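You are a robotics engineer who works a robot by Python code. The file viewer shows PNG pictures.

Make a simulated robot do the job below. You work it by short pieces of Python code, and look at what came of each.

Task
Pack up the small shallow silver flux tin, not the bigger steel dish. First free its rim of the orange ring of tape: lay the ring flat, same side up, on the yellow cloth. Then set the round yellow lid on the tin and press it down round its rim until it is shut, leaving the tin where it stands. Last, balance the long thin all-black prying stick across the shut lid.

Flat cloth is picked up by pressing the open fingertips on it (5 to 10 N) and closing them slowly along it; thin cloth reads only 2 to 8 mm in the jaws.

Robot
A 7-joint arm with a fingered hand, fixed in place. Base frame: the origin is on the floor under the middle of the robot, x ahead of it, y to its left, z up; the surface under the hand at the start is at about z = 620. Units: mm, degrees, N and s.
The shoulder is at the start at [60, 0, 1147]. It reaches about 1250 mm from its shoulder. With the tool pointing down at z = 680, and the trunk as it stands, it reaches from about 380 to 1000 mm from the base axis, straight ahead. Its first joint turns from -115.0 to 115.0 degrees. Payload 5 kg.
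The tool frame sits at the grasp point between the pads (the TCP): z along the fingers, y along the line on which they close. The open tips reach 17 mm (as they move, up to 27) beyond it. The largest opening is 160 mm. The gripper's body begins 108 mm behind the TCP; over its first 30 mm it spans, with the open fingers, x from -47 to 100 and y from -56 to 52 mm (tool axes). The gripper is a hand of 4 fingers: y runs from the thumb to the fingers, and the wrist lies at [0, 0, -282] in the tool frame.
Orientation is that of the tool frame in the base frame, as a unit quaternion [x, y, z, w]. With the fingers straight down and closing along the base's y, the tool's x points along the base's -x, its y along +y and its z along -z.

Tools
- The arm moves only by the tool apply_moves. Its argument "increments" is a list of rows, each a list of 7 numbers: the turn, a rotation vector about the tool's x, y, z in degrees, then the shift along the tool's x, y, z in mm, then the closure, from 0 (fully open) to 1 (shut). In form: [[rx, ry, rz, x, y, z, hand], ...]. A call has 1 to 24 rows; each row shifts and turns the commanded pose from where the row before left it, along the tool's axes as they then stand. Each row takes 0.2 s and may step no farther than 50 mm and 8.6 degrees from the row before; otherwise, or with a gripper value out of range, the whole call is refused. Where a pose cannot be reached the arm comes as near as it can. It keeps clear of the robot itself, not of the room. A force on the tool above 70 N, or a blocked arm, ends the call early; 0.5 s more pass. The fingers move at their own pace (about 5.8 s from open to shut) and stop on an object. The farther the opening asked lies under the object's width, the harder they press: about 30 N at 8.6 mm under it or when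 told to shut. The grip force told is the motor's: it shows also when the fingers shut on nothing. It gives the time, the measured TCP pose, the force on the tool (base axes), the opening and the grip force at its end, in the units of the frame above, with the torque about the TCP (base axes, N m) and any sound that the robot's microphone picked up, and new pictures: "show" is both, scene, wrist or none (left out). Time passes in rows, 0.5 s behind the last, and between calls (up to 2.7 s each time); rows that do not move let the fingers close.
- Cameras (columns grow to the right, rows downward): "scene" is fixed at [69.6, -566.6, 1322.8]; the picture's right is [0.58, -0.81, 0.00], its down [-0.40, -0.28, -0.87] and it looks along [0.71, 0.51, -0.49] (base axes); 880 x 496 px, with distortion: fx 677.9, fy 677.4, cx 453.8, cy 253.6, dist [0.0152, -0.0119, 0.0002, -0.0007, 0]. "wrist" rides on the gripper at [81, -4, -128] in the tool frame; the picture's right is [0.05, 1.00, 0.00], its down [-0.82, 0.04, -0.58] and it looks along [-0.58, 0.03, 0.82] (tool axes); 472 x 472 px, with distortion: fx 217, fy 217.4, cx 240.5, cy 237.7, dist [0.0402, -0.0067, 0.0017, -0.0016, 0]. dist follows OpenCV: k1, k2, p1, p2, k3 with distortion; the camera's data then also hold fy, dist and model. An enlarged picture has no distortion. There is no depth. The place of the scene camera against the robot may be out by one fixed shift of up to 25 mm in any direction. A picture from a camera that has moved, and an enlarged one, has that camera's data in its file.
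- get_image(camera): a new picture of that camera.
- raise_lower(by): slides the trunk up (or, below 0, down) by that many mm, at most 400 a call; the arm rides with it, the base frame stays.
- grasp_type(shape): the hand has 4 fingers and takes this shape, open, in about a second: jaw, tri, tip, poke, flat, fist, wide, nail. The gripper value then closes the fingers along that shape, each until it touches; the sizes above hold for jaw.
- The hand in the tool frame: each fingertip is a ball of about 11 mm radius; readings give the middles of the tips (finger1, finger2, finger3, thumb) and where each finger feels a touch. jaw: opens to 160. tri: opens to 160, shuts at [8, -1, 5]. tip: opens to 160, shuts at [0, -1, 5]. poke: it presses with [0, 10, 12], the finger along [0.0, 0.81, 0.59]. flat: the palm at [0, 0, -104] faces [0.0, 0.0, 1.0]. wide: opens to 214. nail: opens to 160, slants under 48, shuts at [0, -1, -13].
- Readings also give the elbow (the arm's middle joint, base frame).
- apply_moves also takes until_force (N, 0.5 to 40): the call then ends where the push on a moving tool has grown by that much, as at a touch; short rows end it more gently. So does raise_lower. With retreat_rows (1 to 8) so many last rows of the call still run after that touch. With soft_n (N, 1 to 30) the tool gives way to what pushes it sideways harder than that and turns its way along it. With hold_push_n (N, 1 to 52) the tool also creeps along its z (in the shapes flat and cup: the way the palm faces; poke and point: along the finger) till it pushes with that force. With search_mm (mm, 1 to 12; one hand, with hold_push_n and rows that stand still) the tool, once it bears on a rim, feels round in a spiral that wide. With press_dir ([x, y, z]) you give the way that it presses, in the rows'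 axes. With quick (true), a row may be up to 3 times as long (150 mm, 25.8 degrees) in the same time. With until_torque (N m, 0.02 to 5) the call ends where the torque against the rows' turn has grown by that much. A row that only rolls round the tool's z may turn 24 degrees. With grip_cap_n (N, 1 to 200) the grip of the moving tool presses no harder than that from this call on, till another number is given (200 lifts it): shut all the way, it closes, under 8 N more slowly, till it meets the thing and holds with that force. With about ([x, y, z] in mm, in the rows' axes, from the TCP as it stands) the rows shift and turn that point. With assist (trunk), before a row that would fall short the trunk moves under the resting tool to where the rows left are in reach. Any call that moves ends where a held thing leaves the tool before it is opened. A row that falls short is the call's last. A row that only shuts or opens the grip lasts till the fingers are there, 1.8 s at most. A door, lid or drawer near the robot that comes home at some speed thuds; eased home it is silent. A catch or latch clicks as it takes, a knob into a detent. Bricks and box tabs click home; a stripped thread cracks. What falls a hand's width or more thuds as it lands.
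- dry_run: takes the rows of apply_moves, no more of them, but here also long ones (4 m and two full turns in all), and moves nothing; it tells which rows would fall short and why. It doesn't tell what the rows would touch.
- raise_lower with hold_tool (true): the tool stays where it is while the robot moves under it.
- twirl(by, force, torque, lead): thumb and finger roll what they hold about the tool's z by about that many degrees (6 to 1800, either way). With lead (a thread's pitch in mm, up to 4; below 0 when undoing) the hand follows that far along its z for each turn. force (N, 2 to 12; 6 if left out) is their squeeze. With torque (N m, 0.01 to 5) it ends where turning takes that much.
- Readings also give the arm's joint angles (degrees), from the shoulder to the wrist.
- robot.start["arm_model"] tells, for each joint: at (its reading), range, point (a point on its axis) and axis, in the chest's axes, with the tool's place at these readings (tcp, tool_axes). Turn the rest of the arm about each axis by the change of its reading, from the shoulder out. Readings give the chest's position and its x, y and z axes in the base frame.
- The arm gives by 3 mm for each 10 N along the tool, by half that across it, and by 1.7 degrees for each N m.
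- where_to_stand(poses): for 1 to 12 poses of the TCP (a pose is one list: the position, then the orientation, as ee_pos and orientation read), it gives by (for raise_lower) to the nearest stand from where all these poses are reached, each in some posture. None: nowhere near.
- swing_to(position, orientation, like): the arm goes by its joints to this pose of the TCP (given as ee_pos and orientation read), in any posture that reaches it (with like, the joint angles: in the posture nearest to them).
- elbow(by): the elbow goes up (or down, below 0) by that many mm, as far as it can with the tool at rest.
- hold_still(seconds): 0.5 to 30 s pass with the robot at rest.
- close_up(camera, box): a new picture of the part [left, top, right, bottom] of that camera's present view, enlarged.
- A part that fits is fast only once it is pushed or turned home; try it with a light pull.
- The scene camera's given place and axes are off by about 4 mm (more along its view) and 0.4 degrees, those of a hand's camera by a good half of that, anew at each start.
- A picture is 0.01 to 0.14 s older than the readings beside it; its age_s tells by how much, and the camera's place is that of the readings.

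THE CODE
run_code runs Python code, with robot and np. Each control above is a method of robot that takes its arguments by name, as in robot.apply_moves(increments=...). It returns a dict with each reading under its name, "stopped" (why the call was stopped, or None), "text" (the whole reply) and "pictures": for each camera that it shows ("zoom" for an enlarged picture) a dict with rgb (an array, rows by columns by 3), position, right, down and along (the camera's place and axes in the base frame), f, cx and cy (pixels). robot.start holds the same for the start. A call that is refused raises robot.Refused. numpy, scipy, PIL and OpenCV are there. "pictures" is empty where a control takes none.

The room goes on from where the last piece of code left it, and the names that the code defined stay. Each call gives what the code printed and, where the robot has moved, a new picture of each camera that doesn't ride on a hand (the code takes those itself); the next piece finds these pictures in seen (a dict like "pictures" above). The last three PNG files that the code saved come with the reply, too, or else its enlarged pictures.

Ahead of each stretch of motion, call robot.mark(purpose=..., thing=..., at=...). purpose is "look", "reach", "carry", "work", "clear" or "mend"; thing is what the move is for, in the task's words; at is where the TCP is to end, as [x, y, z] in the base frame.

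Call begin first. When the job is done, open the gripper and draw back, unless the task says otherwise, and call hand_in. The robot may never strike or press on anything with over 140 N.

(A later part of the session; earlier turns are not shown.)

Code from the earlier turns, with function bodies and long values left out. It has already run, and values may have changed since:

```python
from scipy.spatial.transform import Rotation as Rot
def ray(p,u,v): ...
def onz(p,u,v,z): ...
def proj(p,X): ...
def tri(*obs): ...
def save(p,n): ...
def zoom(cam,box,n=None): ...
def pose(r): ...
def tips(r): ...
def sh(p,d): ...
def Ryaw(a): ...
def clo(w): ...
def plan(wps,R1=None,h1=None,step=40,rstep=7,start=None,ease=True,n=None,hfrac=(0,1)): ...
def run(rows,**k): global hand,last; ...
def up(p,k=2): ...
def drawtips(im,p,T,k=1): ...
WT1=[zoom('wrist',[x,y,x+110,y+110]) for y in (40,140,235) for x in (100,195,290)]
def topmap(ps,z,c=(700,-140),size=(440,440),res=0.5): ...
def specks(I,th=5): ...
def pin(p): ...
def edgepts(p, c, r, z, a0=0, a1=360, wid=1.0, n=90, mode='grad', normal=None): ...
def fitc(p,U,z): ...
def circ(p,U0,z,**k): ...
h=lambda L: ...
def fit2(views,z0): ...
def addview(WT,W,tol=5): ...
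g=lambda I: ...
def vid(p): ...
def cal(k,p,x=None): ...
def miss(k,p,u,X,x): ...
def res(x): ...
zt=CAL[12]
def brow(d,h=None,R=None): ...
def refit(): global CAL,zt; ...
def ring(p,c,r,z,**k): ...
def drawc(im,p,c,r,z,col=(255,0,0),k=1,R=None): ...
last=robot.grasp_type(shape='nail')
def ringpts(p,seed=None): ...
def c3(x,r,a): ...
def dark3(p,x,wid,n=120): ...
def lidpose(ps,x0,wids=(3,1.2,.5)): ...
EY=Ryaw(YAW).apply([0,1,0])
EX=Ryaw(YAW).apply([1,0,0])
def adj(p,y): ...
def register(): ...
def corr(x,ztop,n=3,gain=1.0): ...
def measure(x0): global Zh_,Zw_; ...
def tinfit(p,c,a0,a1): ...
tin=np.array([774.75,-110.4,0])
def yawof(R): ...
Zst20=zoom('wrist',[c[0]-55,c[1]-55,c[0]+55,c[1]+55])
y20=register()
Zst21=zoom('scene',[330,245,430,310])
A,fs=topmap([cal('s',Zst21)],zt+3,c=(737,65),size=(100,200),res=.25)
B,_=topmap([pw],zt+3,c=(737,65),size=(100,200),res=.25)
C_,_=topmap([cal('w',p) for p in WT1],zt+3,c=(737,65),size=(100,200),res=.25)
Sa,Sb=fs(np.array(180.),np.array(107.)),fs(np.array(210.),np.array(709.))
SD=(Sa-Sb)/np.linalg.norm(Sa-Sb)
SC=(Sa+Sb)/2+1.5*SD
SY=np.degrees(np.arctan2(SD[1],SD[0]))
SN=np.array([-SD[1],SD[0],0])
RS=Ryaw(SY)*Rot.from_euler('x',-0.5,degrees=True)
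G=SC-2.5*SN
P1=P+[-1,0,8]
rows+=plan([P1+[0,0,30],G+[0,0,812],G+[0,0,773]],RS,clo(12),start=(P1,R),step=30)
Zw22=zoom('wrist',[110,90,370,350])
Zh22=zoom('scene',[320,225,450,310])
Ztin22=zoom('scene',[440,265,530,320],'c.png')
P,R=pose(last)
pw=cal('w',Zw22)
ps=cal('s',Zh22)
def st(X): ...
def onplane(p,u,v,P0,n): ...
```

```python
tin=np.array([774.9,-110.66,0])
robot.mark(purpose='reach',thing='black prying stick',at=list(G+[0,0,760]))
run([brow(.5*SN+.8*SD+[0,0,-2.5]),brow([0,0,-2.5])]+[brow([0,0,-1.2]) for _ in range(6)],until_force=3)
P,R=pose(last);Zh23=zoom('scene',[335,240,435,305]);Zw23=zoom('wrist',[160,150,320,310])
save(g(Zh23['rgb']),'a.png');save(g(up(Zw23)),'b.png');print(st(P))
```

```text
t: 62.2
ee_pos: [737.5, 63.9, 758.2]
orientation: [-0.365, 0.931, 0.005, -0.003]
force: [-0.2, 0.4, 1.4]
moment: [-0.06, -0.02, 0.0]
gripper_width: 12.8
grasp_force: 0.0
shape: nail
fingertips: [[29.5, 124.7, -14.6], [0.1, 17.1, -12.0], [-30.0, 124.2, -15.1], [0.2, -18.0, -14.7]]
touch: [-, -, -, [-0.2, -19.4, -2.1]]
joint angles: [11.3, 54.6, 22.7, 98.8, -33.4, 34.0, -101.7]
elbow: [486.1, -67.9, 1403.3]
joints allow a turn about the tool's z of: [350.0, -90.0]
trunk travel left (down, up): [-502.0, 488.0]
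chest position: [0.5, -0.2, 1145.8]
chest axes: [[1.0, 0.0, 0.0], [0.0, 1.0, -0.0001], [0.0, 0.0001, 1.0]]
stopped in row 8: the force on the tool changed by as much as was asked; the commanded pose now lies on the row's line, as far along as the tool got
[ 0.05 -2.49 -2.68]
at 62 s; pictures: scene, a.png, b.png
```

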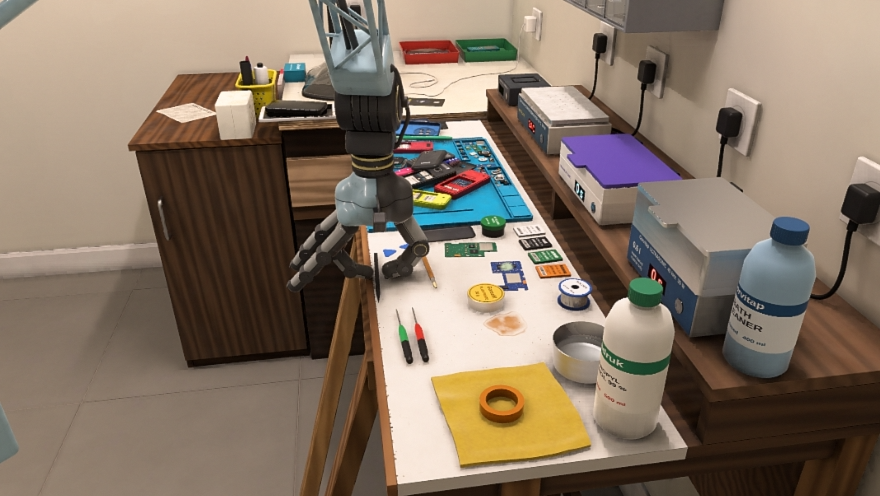

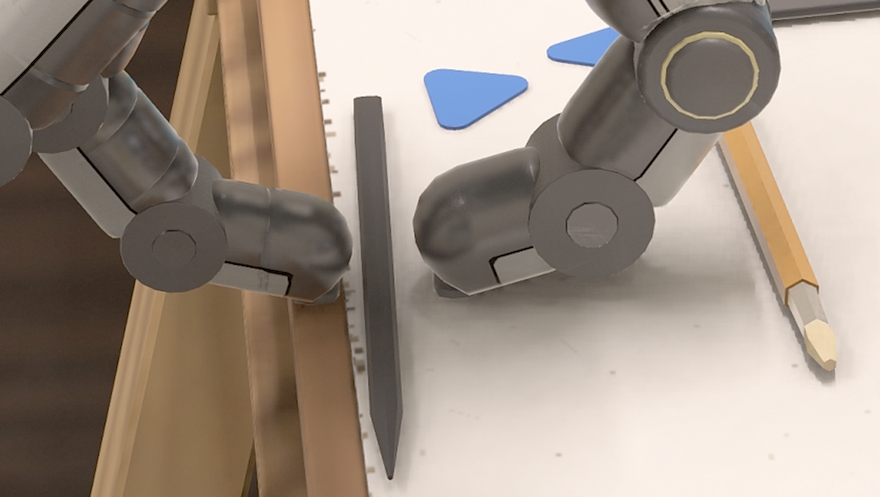

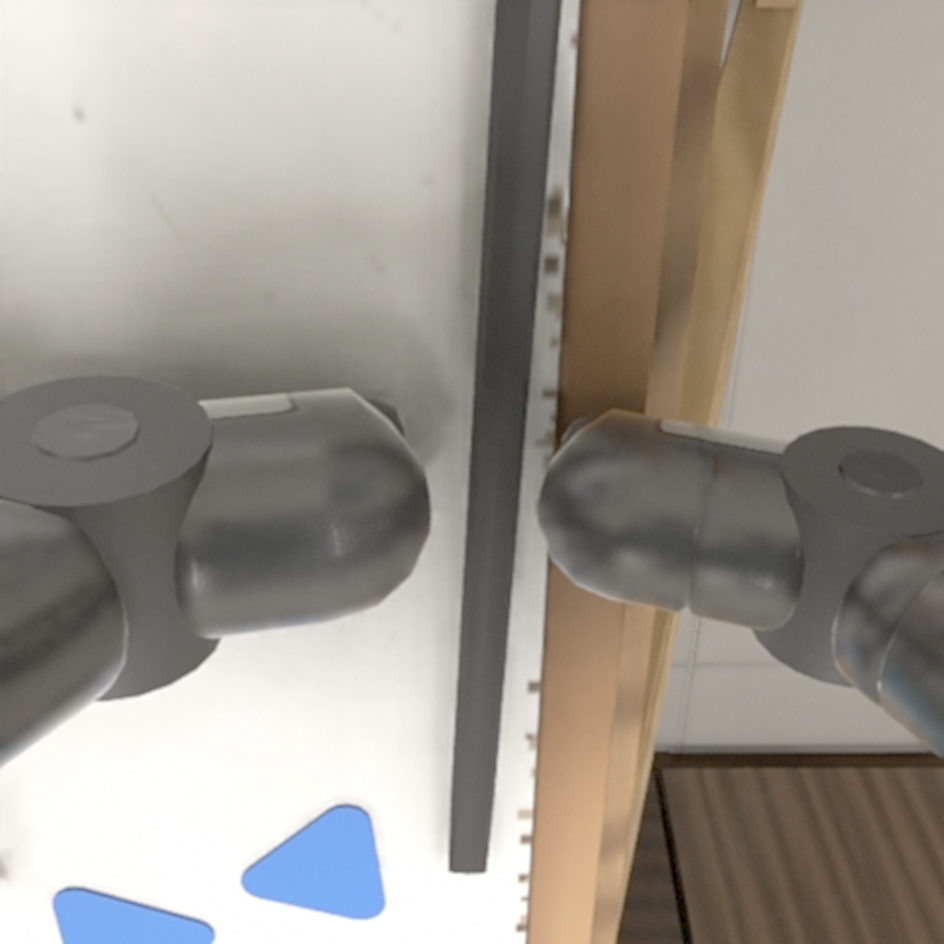

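```python
robot.mark(purpose='reach',thing='black prying stick',at=list(P))
run([[0,0,0,0,0,0,1.0]]*3,hold_push_n=3,grip_cap_n=5)
P,R=pose(last);Zh24=zoom('scene',[335,240,435,305]);Zw24=zoom('wrist',[160,150,320,310])
save(g(Zh24['rgb']),'a.png');save(g(up(Zw24)),'b.png');print(st(P))
```

```text
t: 63.9
ee_pos: [737.6, 64.1, 757.7]
orientation: [-0.365, 0.931, 0.006, -0.003]
force: [-1.5, -0.5, 2.3]
mean force: [-0.1, -0.06, 2.12]
moment: [-0.04, 0.0, 0.01]
gripper_width: 1.7
grasp_force: 4.8
shape: nail
fingertips: [[29.9, 108.0, -1.6], [0.1, 10.3, -11.0], [-29.9, 104.5, -1.3], [0.3, -14.6, -15.4]]
touch: [-, [0.5, 2.8, -6.9], -, [0.2, -4.6, -8.2]]
joint angles: [11.3, 54.7, 22.7, 98.8, -33.4, 34.0, -101.7]
elbow: [485.3, -67.4, 1401.6]
joints allow a turn about the tool's z of: [350.0, -90.0]
trunk travel left (down, up): [-502.0, 488.0]
chest position: [0.4, -0.2, 1145.8]
chest axes: [[1.0, 0.0, 0.0001], [0.0, 1.0, -0.0001], [-0.0001, 0.0001, 1.0]]
[ 0.26 -2.42 -3.18]
at 64 s; pictures: scene, a.png, b.png
```

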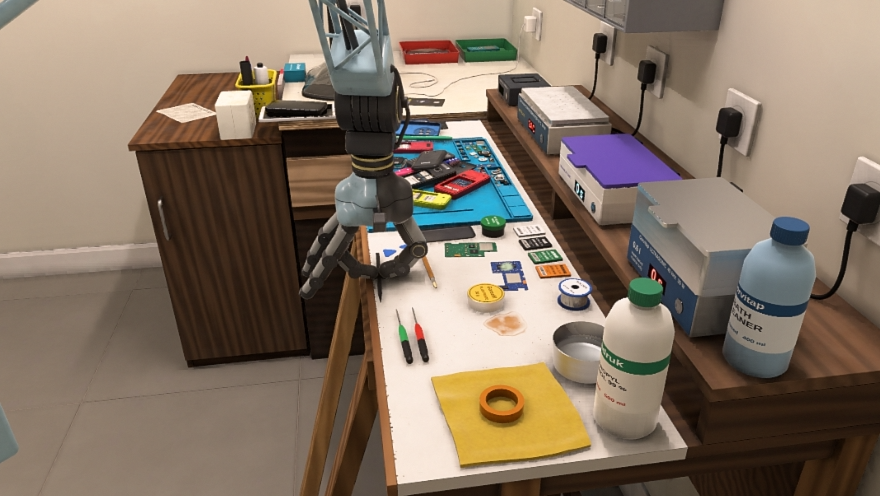

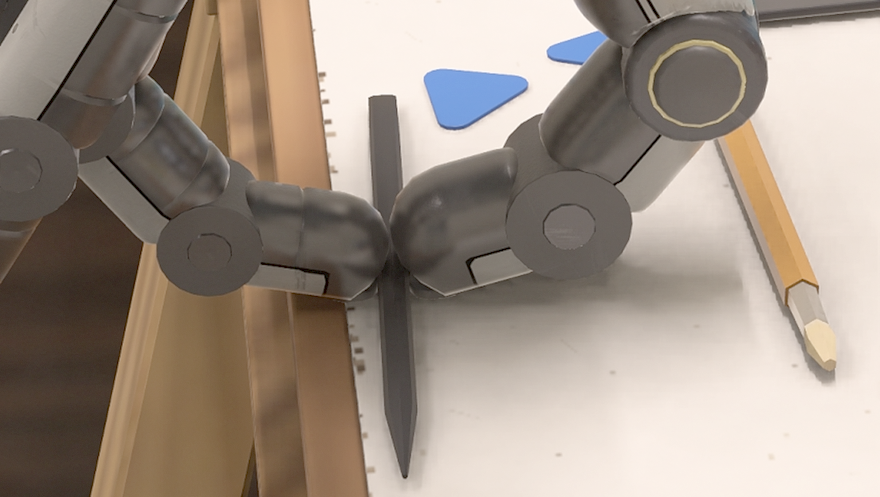

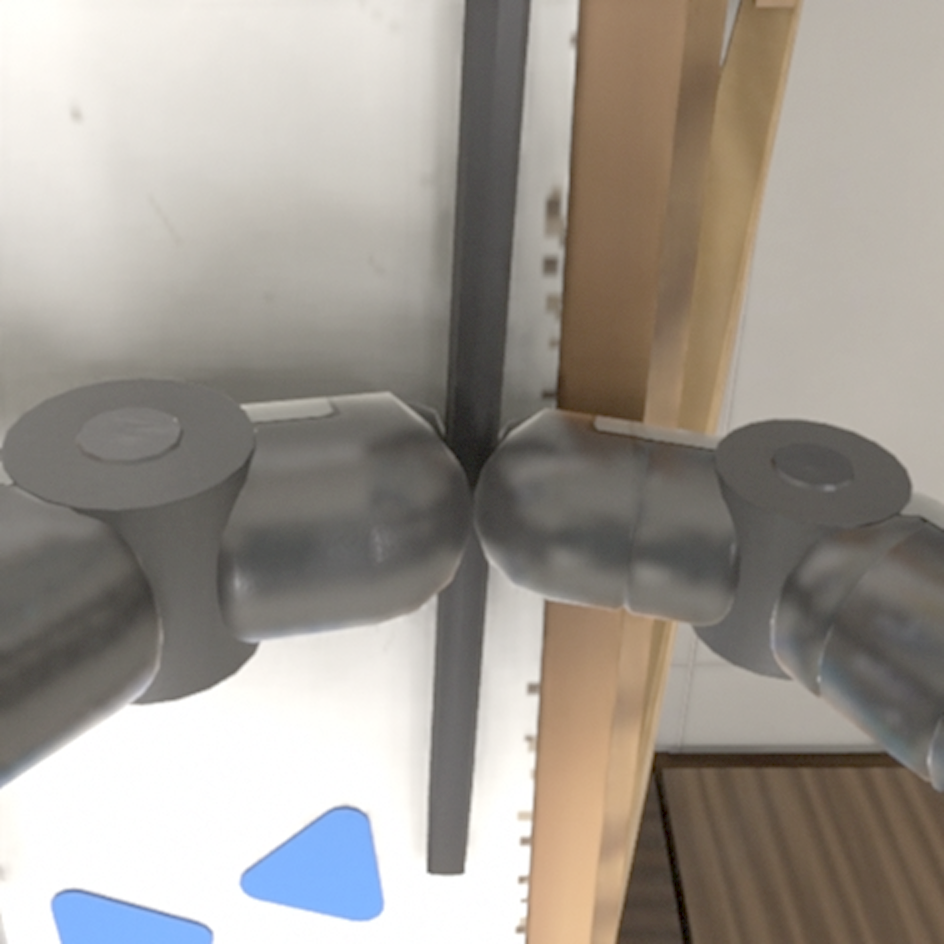

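```python
robot.mark(purpose='carry',thing='black prying stick',at=list(tin+[0,0,776]))
run([brow([0,0,3]),brow(-1.5*SN+[0,0,6]),brow(-4*SN+[0,0,8])])
P,R=pose(last);Zh25=zoom('scene',[320,225,450,310]);Zw25=zoom('wrist',[105,85,375,355])
save(g(Zh25['rgb']),'a.png');save(g(up(Zw25)),'b.png');print(st(P))
```

```text
t: 65.1
ee_pos: [740.5, 61.2, 773.8]
orientation: [-0.365, 0.931, 0.006, -0.003]
force: [0.2, 0.0, -0.3]
moment: [0.01, 0.01, -0.03]
gripper_width: 0.5
grasp_force: 5.2
shape: nail
fingertips: [[30.2, 110.8, -3.1], [0.1, 9.6, -11.3], [-30.2, 99.9, 1.5], [0.3, -14.6, -15.4]]
touch: [-, [-0.6, 1.3, -5.1], -, [-0.2, -5.1, -3.6]]
joint angles: [12.2, 53.5, 23.5, 98.7, -32.9, 35.4, -102.6]
elbow: [477.4, -71.7, 1411.6]
joints allow a turn about the tool's z of: [350.0, -90.0]
trunk travel left (down, up): [-502.0, 488.0]
chest position: [0.8, -0.2, 1145.7]
chest axes: [[1.0, 0.0, -0.0002], [0.0, 1.0, -0.0001], [0.0002, 0.0001, 1.0]]
[ 0.42 -6.51 12.92]
at 65 s; pictures: scene, a.png, b.png
```

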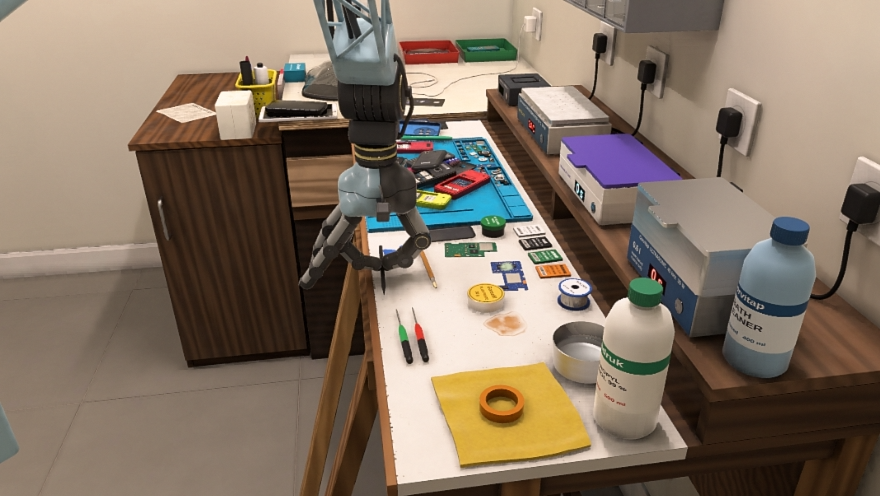

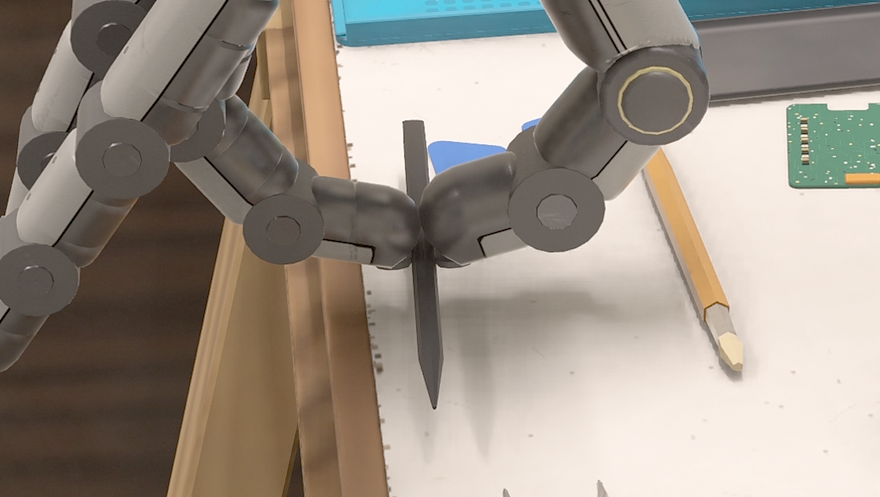

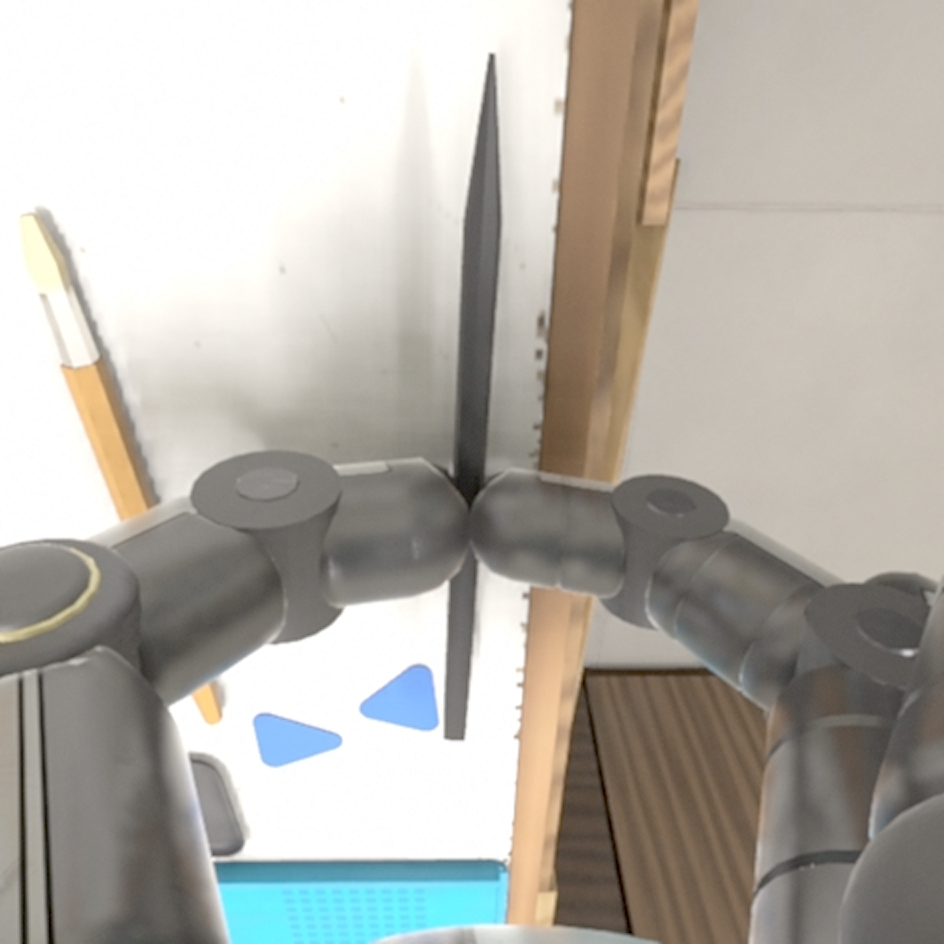

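```python
RF=Ryaw(-5.5)*Rot.from_euler('x',-0.5,degrees=True)
G=tin+0.8*EY
robot.mark(purpose='carry',thing='black prying stick',at=list(G+[0,0,776]))
run(plan([P+[0,0,36],G+[0,0,812],G+[0,0,784]],RF,1.0,step=24,rstep=6))
P,R=pose(last);y=register();Zh26=zoom('scene',[400,235,580,345]);Zw26=zoom('wrist',[105,85,375,355])
pw=adj(cal('w',Zw26),y);ps=cal('s',Zh26)
save(g(Zh26['rgb']),'a.png');save(g(up(Zw26)),'b.png');print(tips(last))
```

```text
t: 68.1
ee_pos: [776.5, -110.6, 784.5]
orientation: [0.046, 0.999, 0.005, 0.0]
force: [0.3, -1.1, -0.5]
moment: [0.01, 0.0, 0.0]
gripper_width: 0.5
grasp_force: 5.2
shape: nail
fingertips: [[30.2, 110.8, -3.1], [0.1, 9.6, -11.3], [-30.2, 99.9, 1.5], [0.3, -14.6, -15.4]]
touch: [-, [0.7, 0.6, -4.5], -, [-0.1, -5.1, -4.1]]
joint angles: [19.2, 53.6, 14.8, 92.0, -19.1, 36.9, -79.5]
elbow: [466.1, -130.9, 1410.9]
joints allow a turn about the tool's z of: [310.0, -120.0]
trunk travel left (down, up): [-502.0, 488.0]
chest position: [0.5, -0.2, 1145.8]
chest axes: [[1.0, 0.0, 0.0], [0.0, 1.0, -0.0001], [0.0, 0.0001, 1.0]]
reg 21 [-1.09  0.56  0.53 -0.05  0.    0.15] 0.6628489717236588
[[ 756.61    2.47  788.72]
 [ 777.28 -101.14  795.9 ]
 [ 815.75  -13.89  783.98]
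 [ 774.85 -125.26  799.75]]
at 68 s; pictures: scene, a.png, b.png
```

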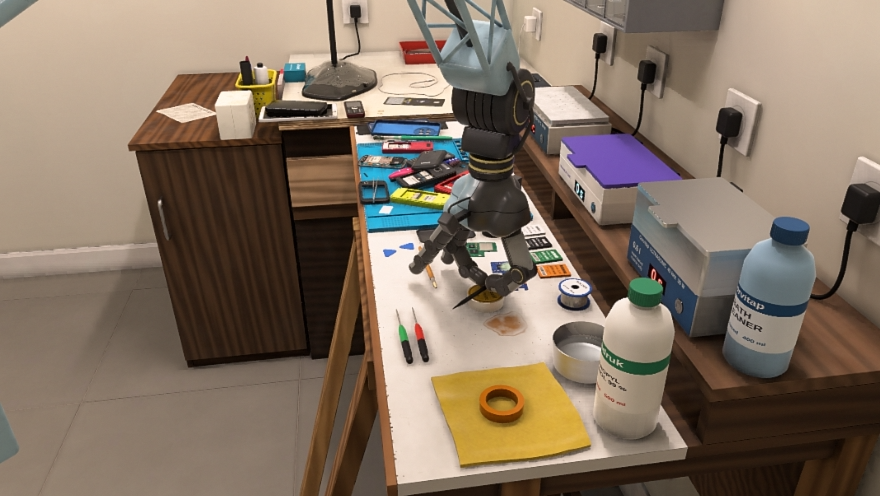

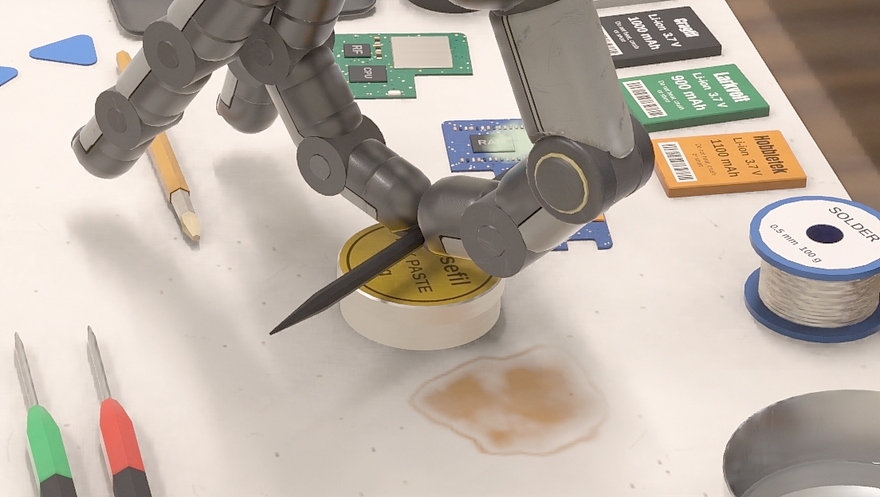

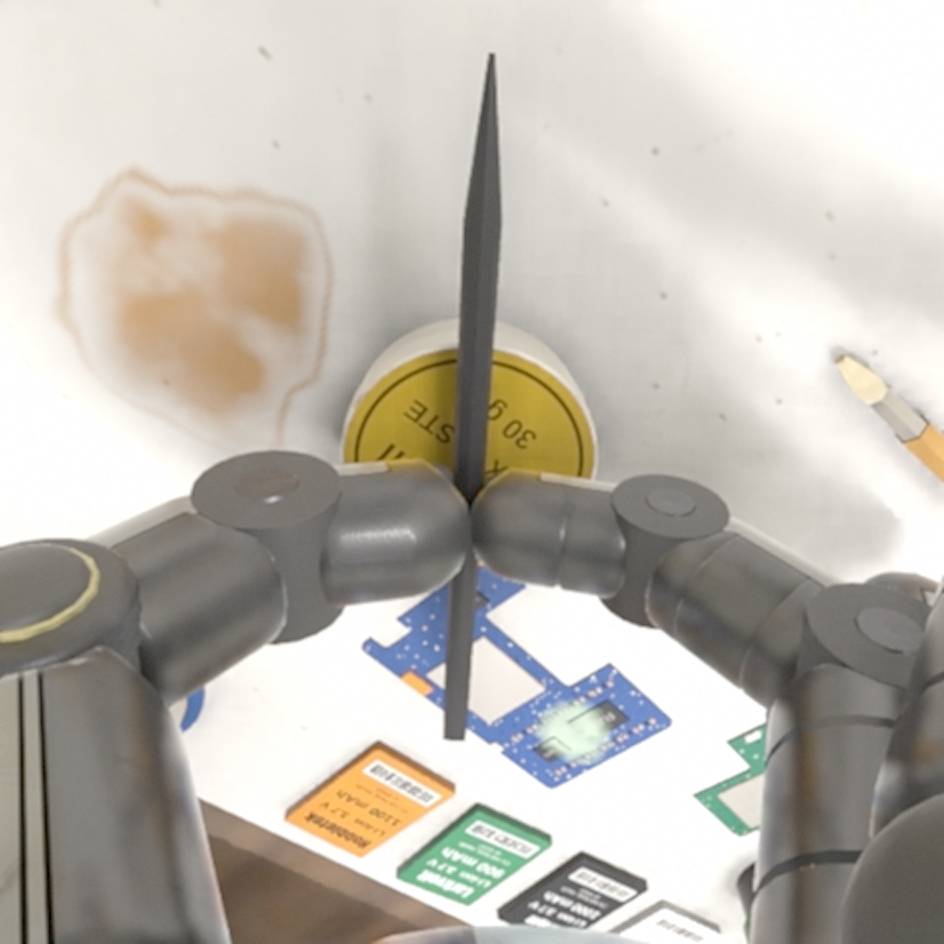

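```python
Xt,e=tri((pw,*h([(492,54)])[0]),(ps,271,333));Xf=onz(pw,*h([(454,739)])[0],Xt[2]);M=(Xt+Xf)/2;print(Xt,e,Xf,np.linalg.norm(Xt-Xf),M)
d=tin-(M+1.0*EX);d[2]=0;d=np.clip(d,-2,2);print(d)
robot.mark(purpose='carry',thing='black prying stick',at=list(G+[0,0,775]))
run([brow(d*.5+[0,0,-2.5]),brow(d*.5+[0,0,-2.5])]+[brow([0,0,-1.1]) for _ in range(8)],until_force=2.2)
P,R=pose(last);Zh27=zoom('scene',[435,255,545,325]);Zw27=zoom('wrist',[105,85,375,355])
save(g(Zh27['rgb']),'a.png');save(g(up(Zw27)),'b.png')
```

```text
[ 700.5  -104.18  788.06] [0.2, 0.2] [ 849.68 -117.89  788.06] 149.81471780066497 [ 775.09 -111.04  788.06]
[0.81 0.28 0.  ]
t: 69.9
ee_pos: [776.4, -111.2, 777.0]
orientation: [0.045, 0.999, 0.004, 0.0]
force: [-1.4, 0.2, 1.1]
moment: [-0.02, 0.0, -0.02]
gripper_width: 0.5
grasp_force: 5.2
shape: nail
fingertips: [[30.2, 110.8, -3.1], [0.1, 9.6, -11.3], [-30.2, 99.9, 1.5], [0.3, -14.6, -15.4]]
touch: [-, [0.1, 0.7, -4.6], -, [-0.6, -5.2, -4.2]]
joint angles: [19.1, 54.2, 14.7, 91.9, -19.3, 36.3, -79.4]
elbow: [467.2, -129.8, 1406.6]
joints allow a turn about the tool's z of: [310.0, -120.0]
trunk travel left (down, up): [-502.0, 488.0]
chest position: [0.6, -0.3, 1145.8]
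chest axes: [[1.0, 0.0, -0.0001], [0.0, 1.0, 0.0], [0.0001, 0.0, 1.0]]
stopped in row 6: the force on the tool changed by as much as was asked; the commanded pose now lies on the row's line, as far along as the tool got
at 70 s; pictures: scene, a.png, b.png
```

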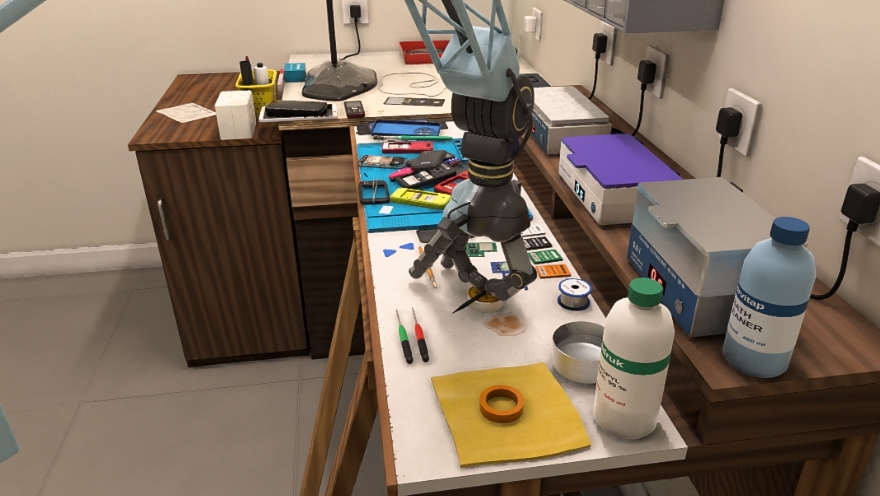

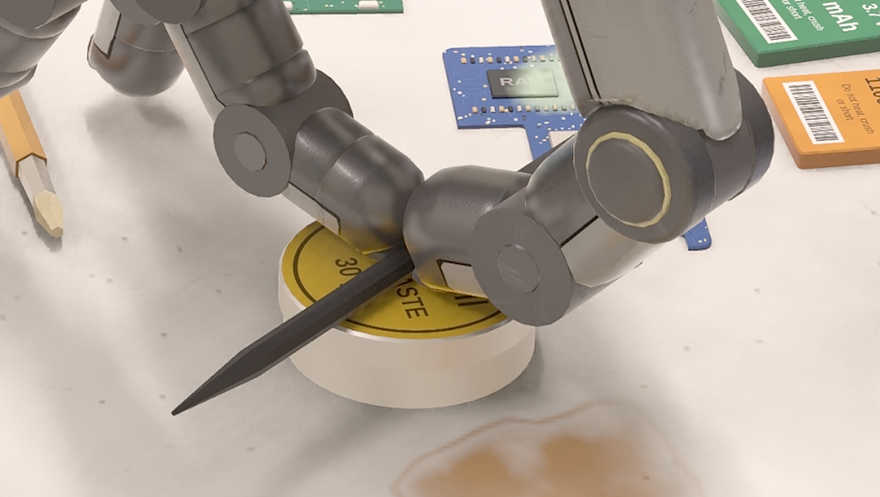

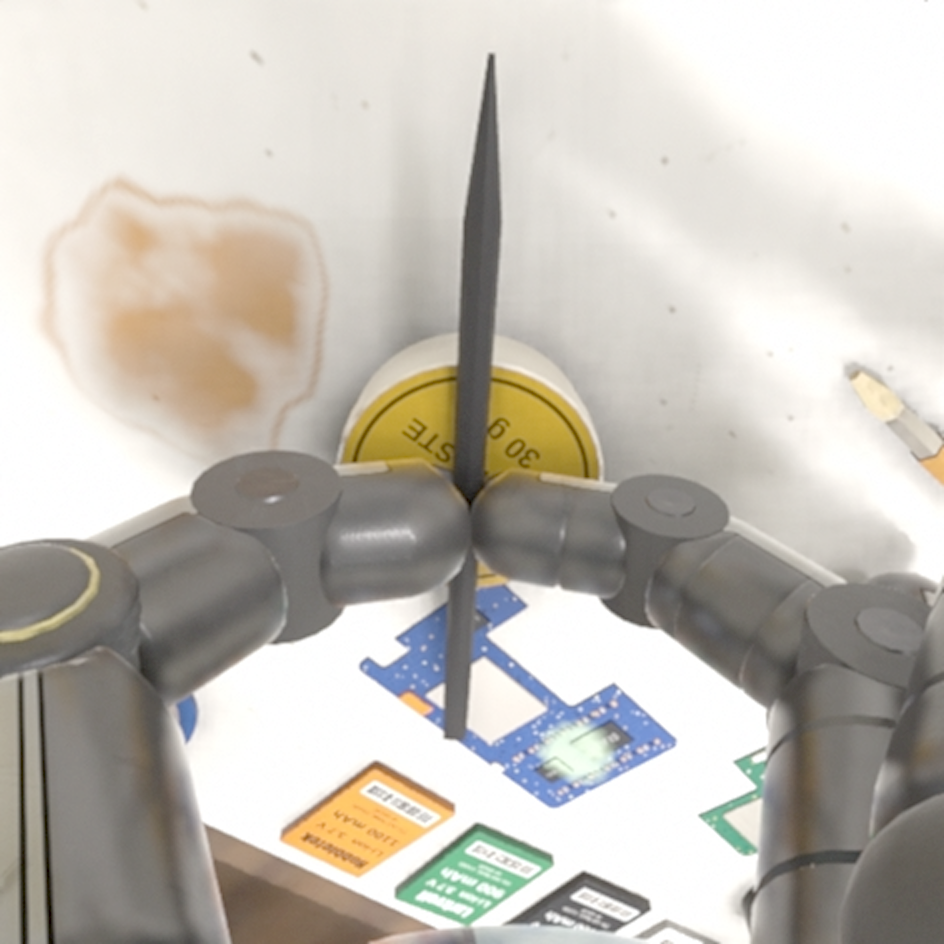

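```python
END=np.array([735,-120,910.])
robot.mark(purpose='clear',thing='black prying stick',at=list(END))
rows=[[0,0,0,0,0,0,clo(7)],brow([0,0,.5],clo(12)),brow([0,0,.7],clo(17)),brow([0,0,1.5],clo(22)),brow([0,0,6],clo(27))]
hand=clo(27);P1=P+[0,0,8.7]
rows+=plan([P1+[0,0,60],END],R,clo(70),start=(P1,R),step=26)
run(rows,show='wrist')
Zf1=zoom('scene',[420,250,570,345]);Zf2=zoom('wrist',[150,90,350,290]);Zf3=zoom('scene',[340,225,680,490])
save(Zf1,'a.png');save(up(Zf2),'b.png');save(Zf3,'c.png')
ps=cal('s',Zf1);print(tinfit(ps,tin,200,290),ring(ps,tin,23.7,777.9,mode='dark',wid=1.5)[:2],lidpose([ps],[*tin[:2],777.9,0,0]))
```

```text
t: 74.0
ee_pos: [733.3, -117.7, 911.8]
orientation: [0.045, 0.999, 0.004, 0.001]
force: [0.2, -0.1, -0.2]
moment: [0.02, 0.03, -0.01]
gripper_width: 57.4
grasp_force: 0.0
shape: nail
fingertips: [[29.3, 125.1, -14.7], [0.3, 42.0, 0.3], [-30.1, 125.0, -15.3], [-0.8, -45.0, -0.7]]
joint angles: [23.6, 40.1, 18.3, 99.8, -16.5, 42.7, -81.9]
elbow: [389.4, -130.4, 1502.3]
joints allow a turn about the tool's z of: [310.0, -120.0]
trunk travel left (down, up): [-502.0, 488.0]
chest position: [0.8, -0.3, 1145.7]
chest axes: [[1.0, 0.0, -0.0002], [0.0, 1.0, 0.0], [0.0002, 0.0, 1.0]]
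(array([ 775.08, -110.43]), 0.051, 90) (array([ 775.05, -110.41,   23.68]), 0.03892122944162324) (array([ 774.91, -110.5 ,  778.01,   -0.04,   -0.  ]), 0.005, [67])
at 75 s; pictures: scene, a.png, b.png, c.png
```

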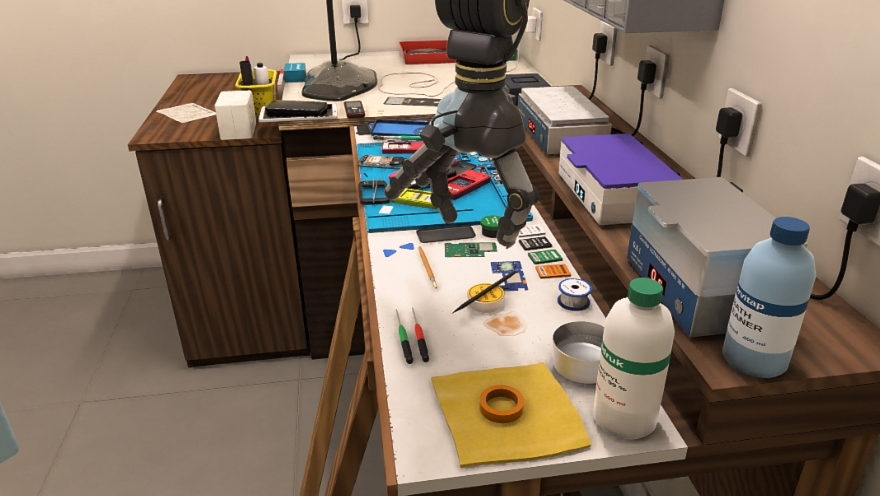

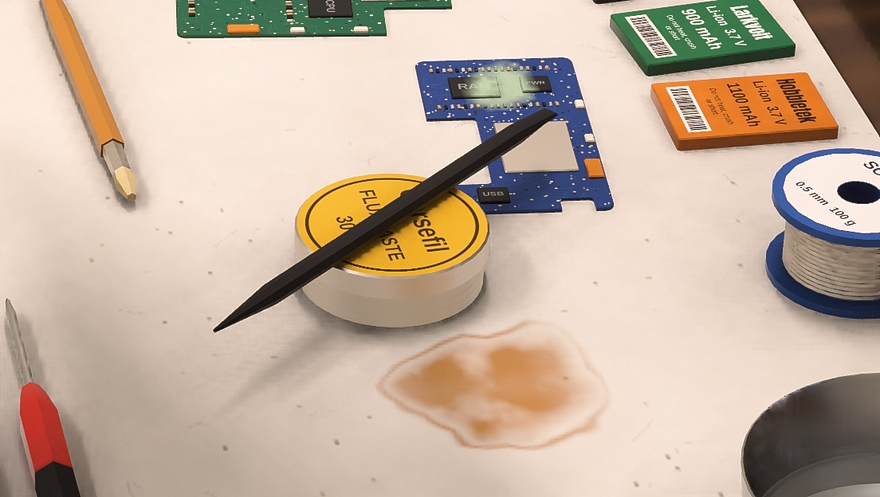

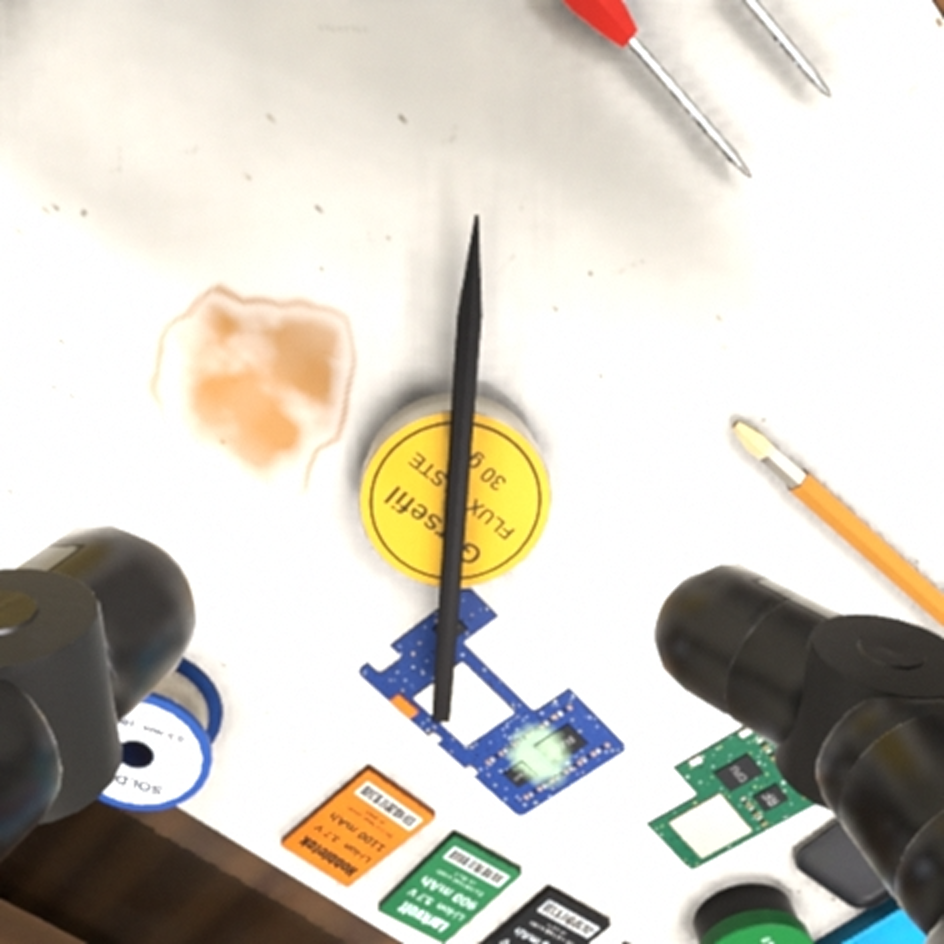

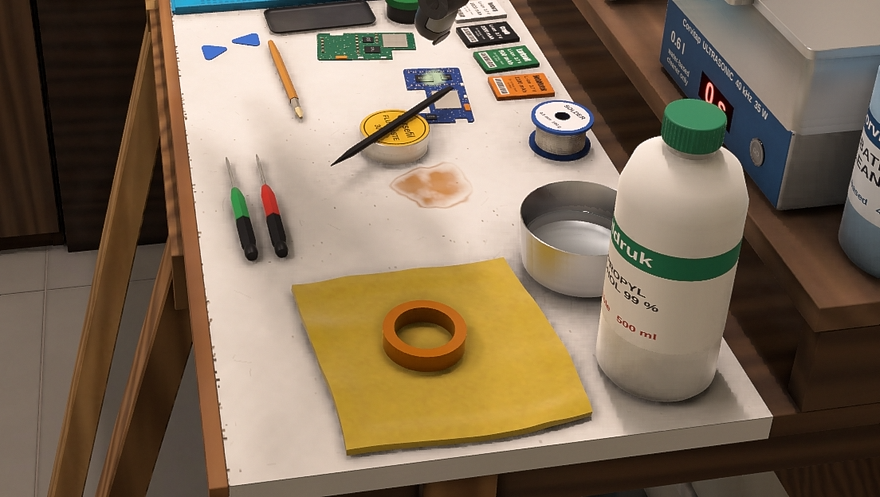

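Request:
hand_in()

```text
Handed in.
```

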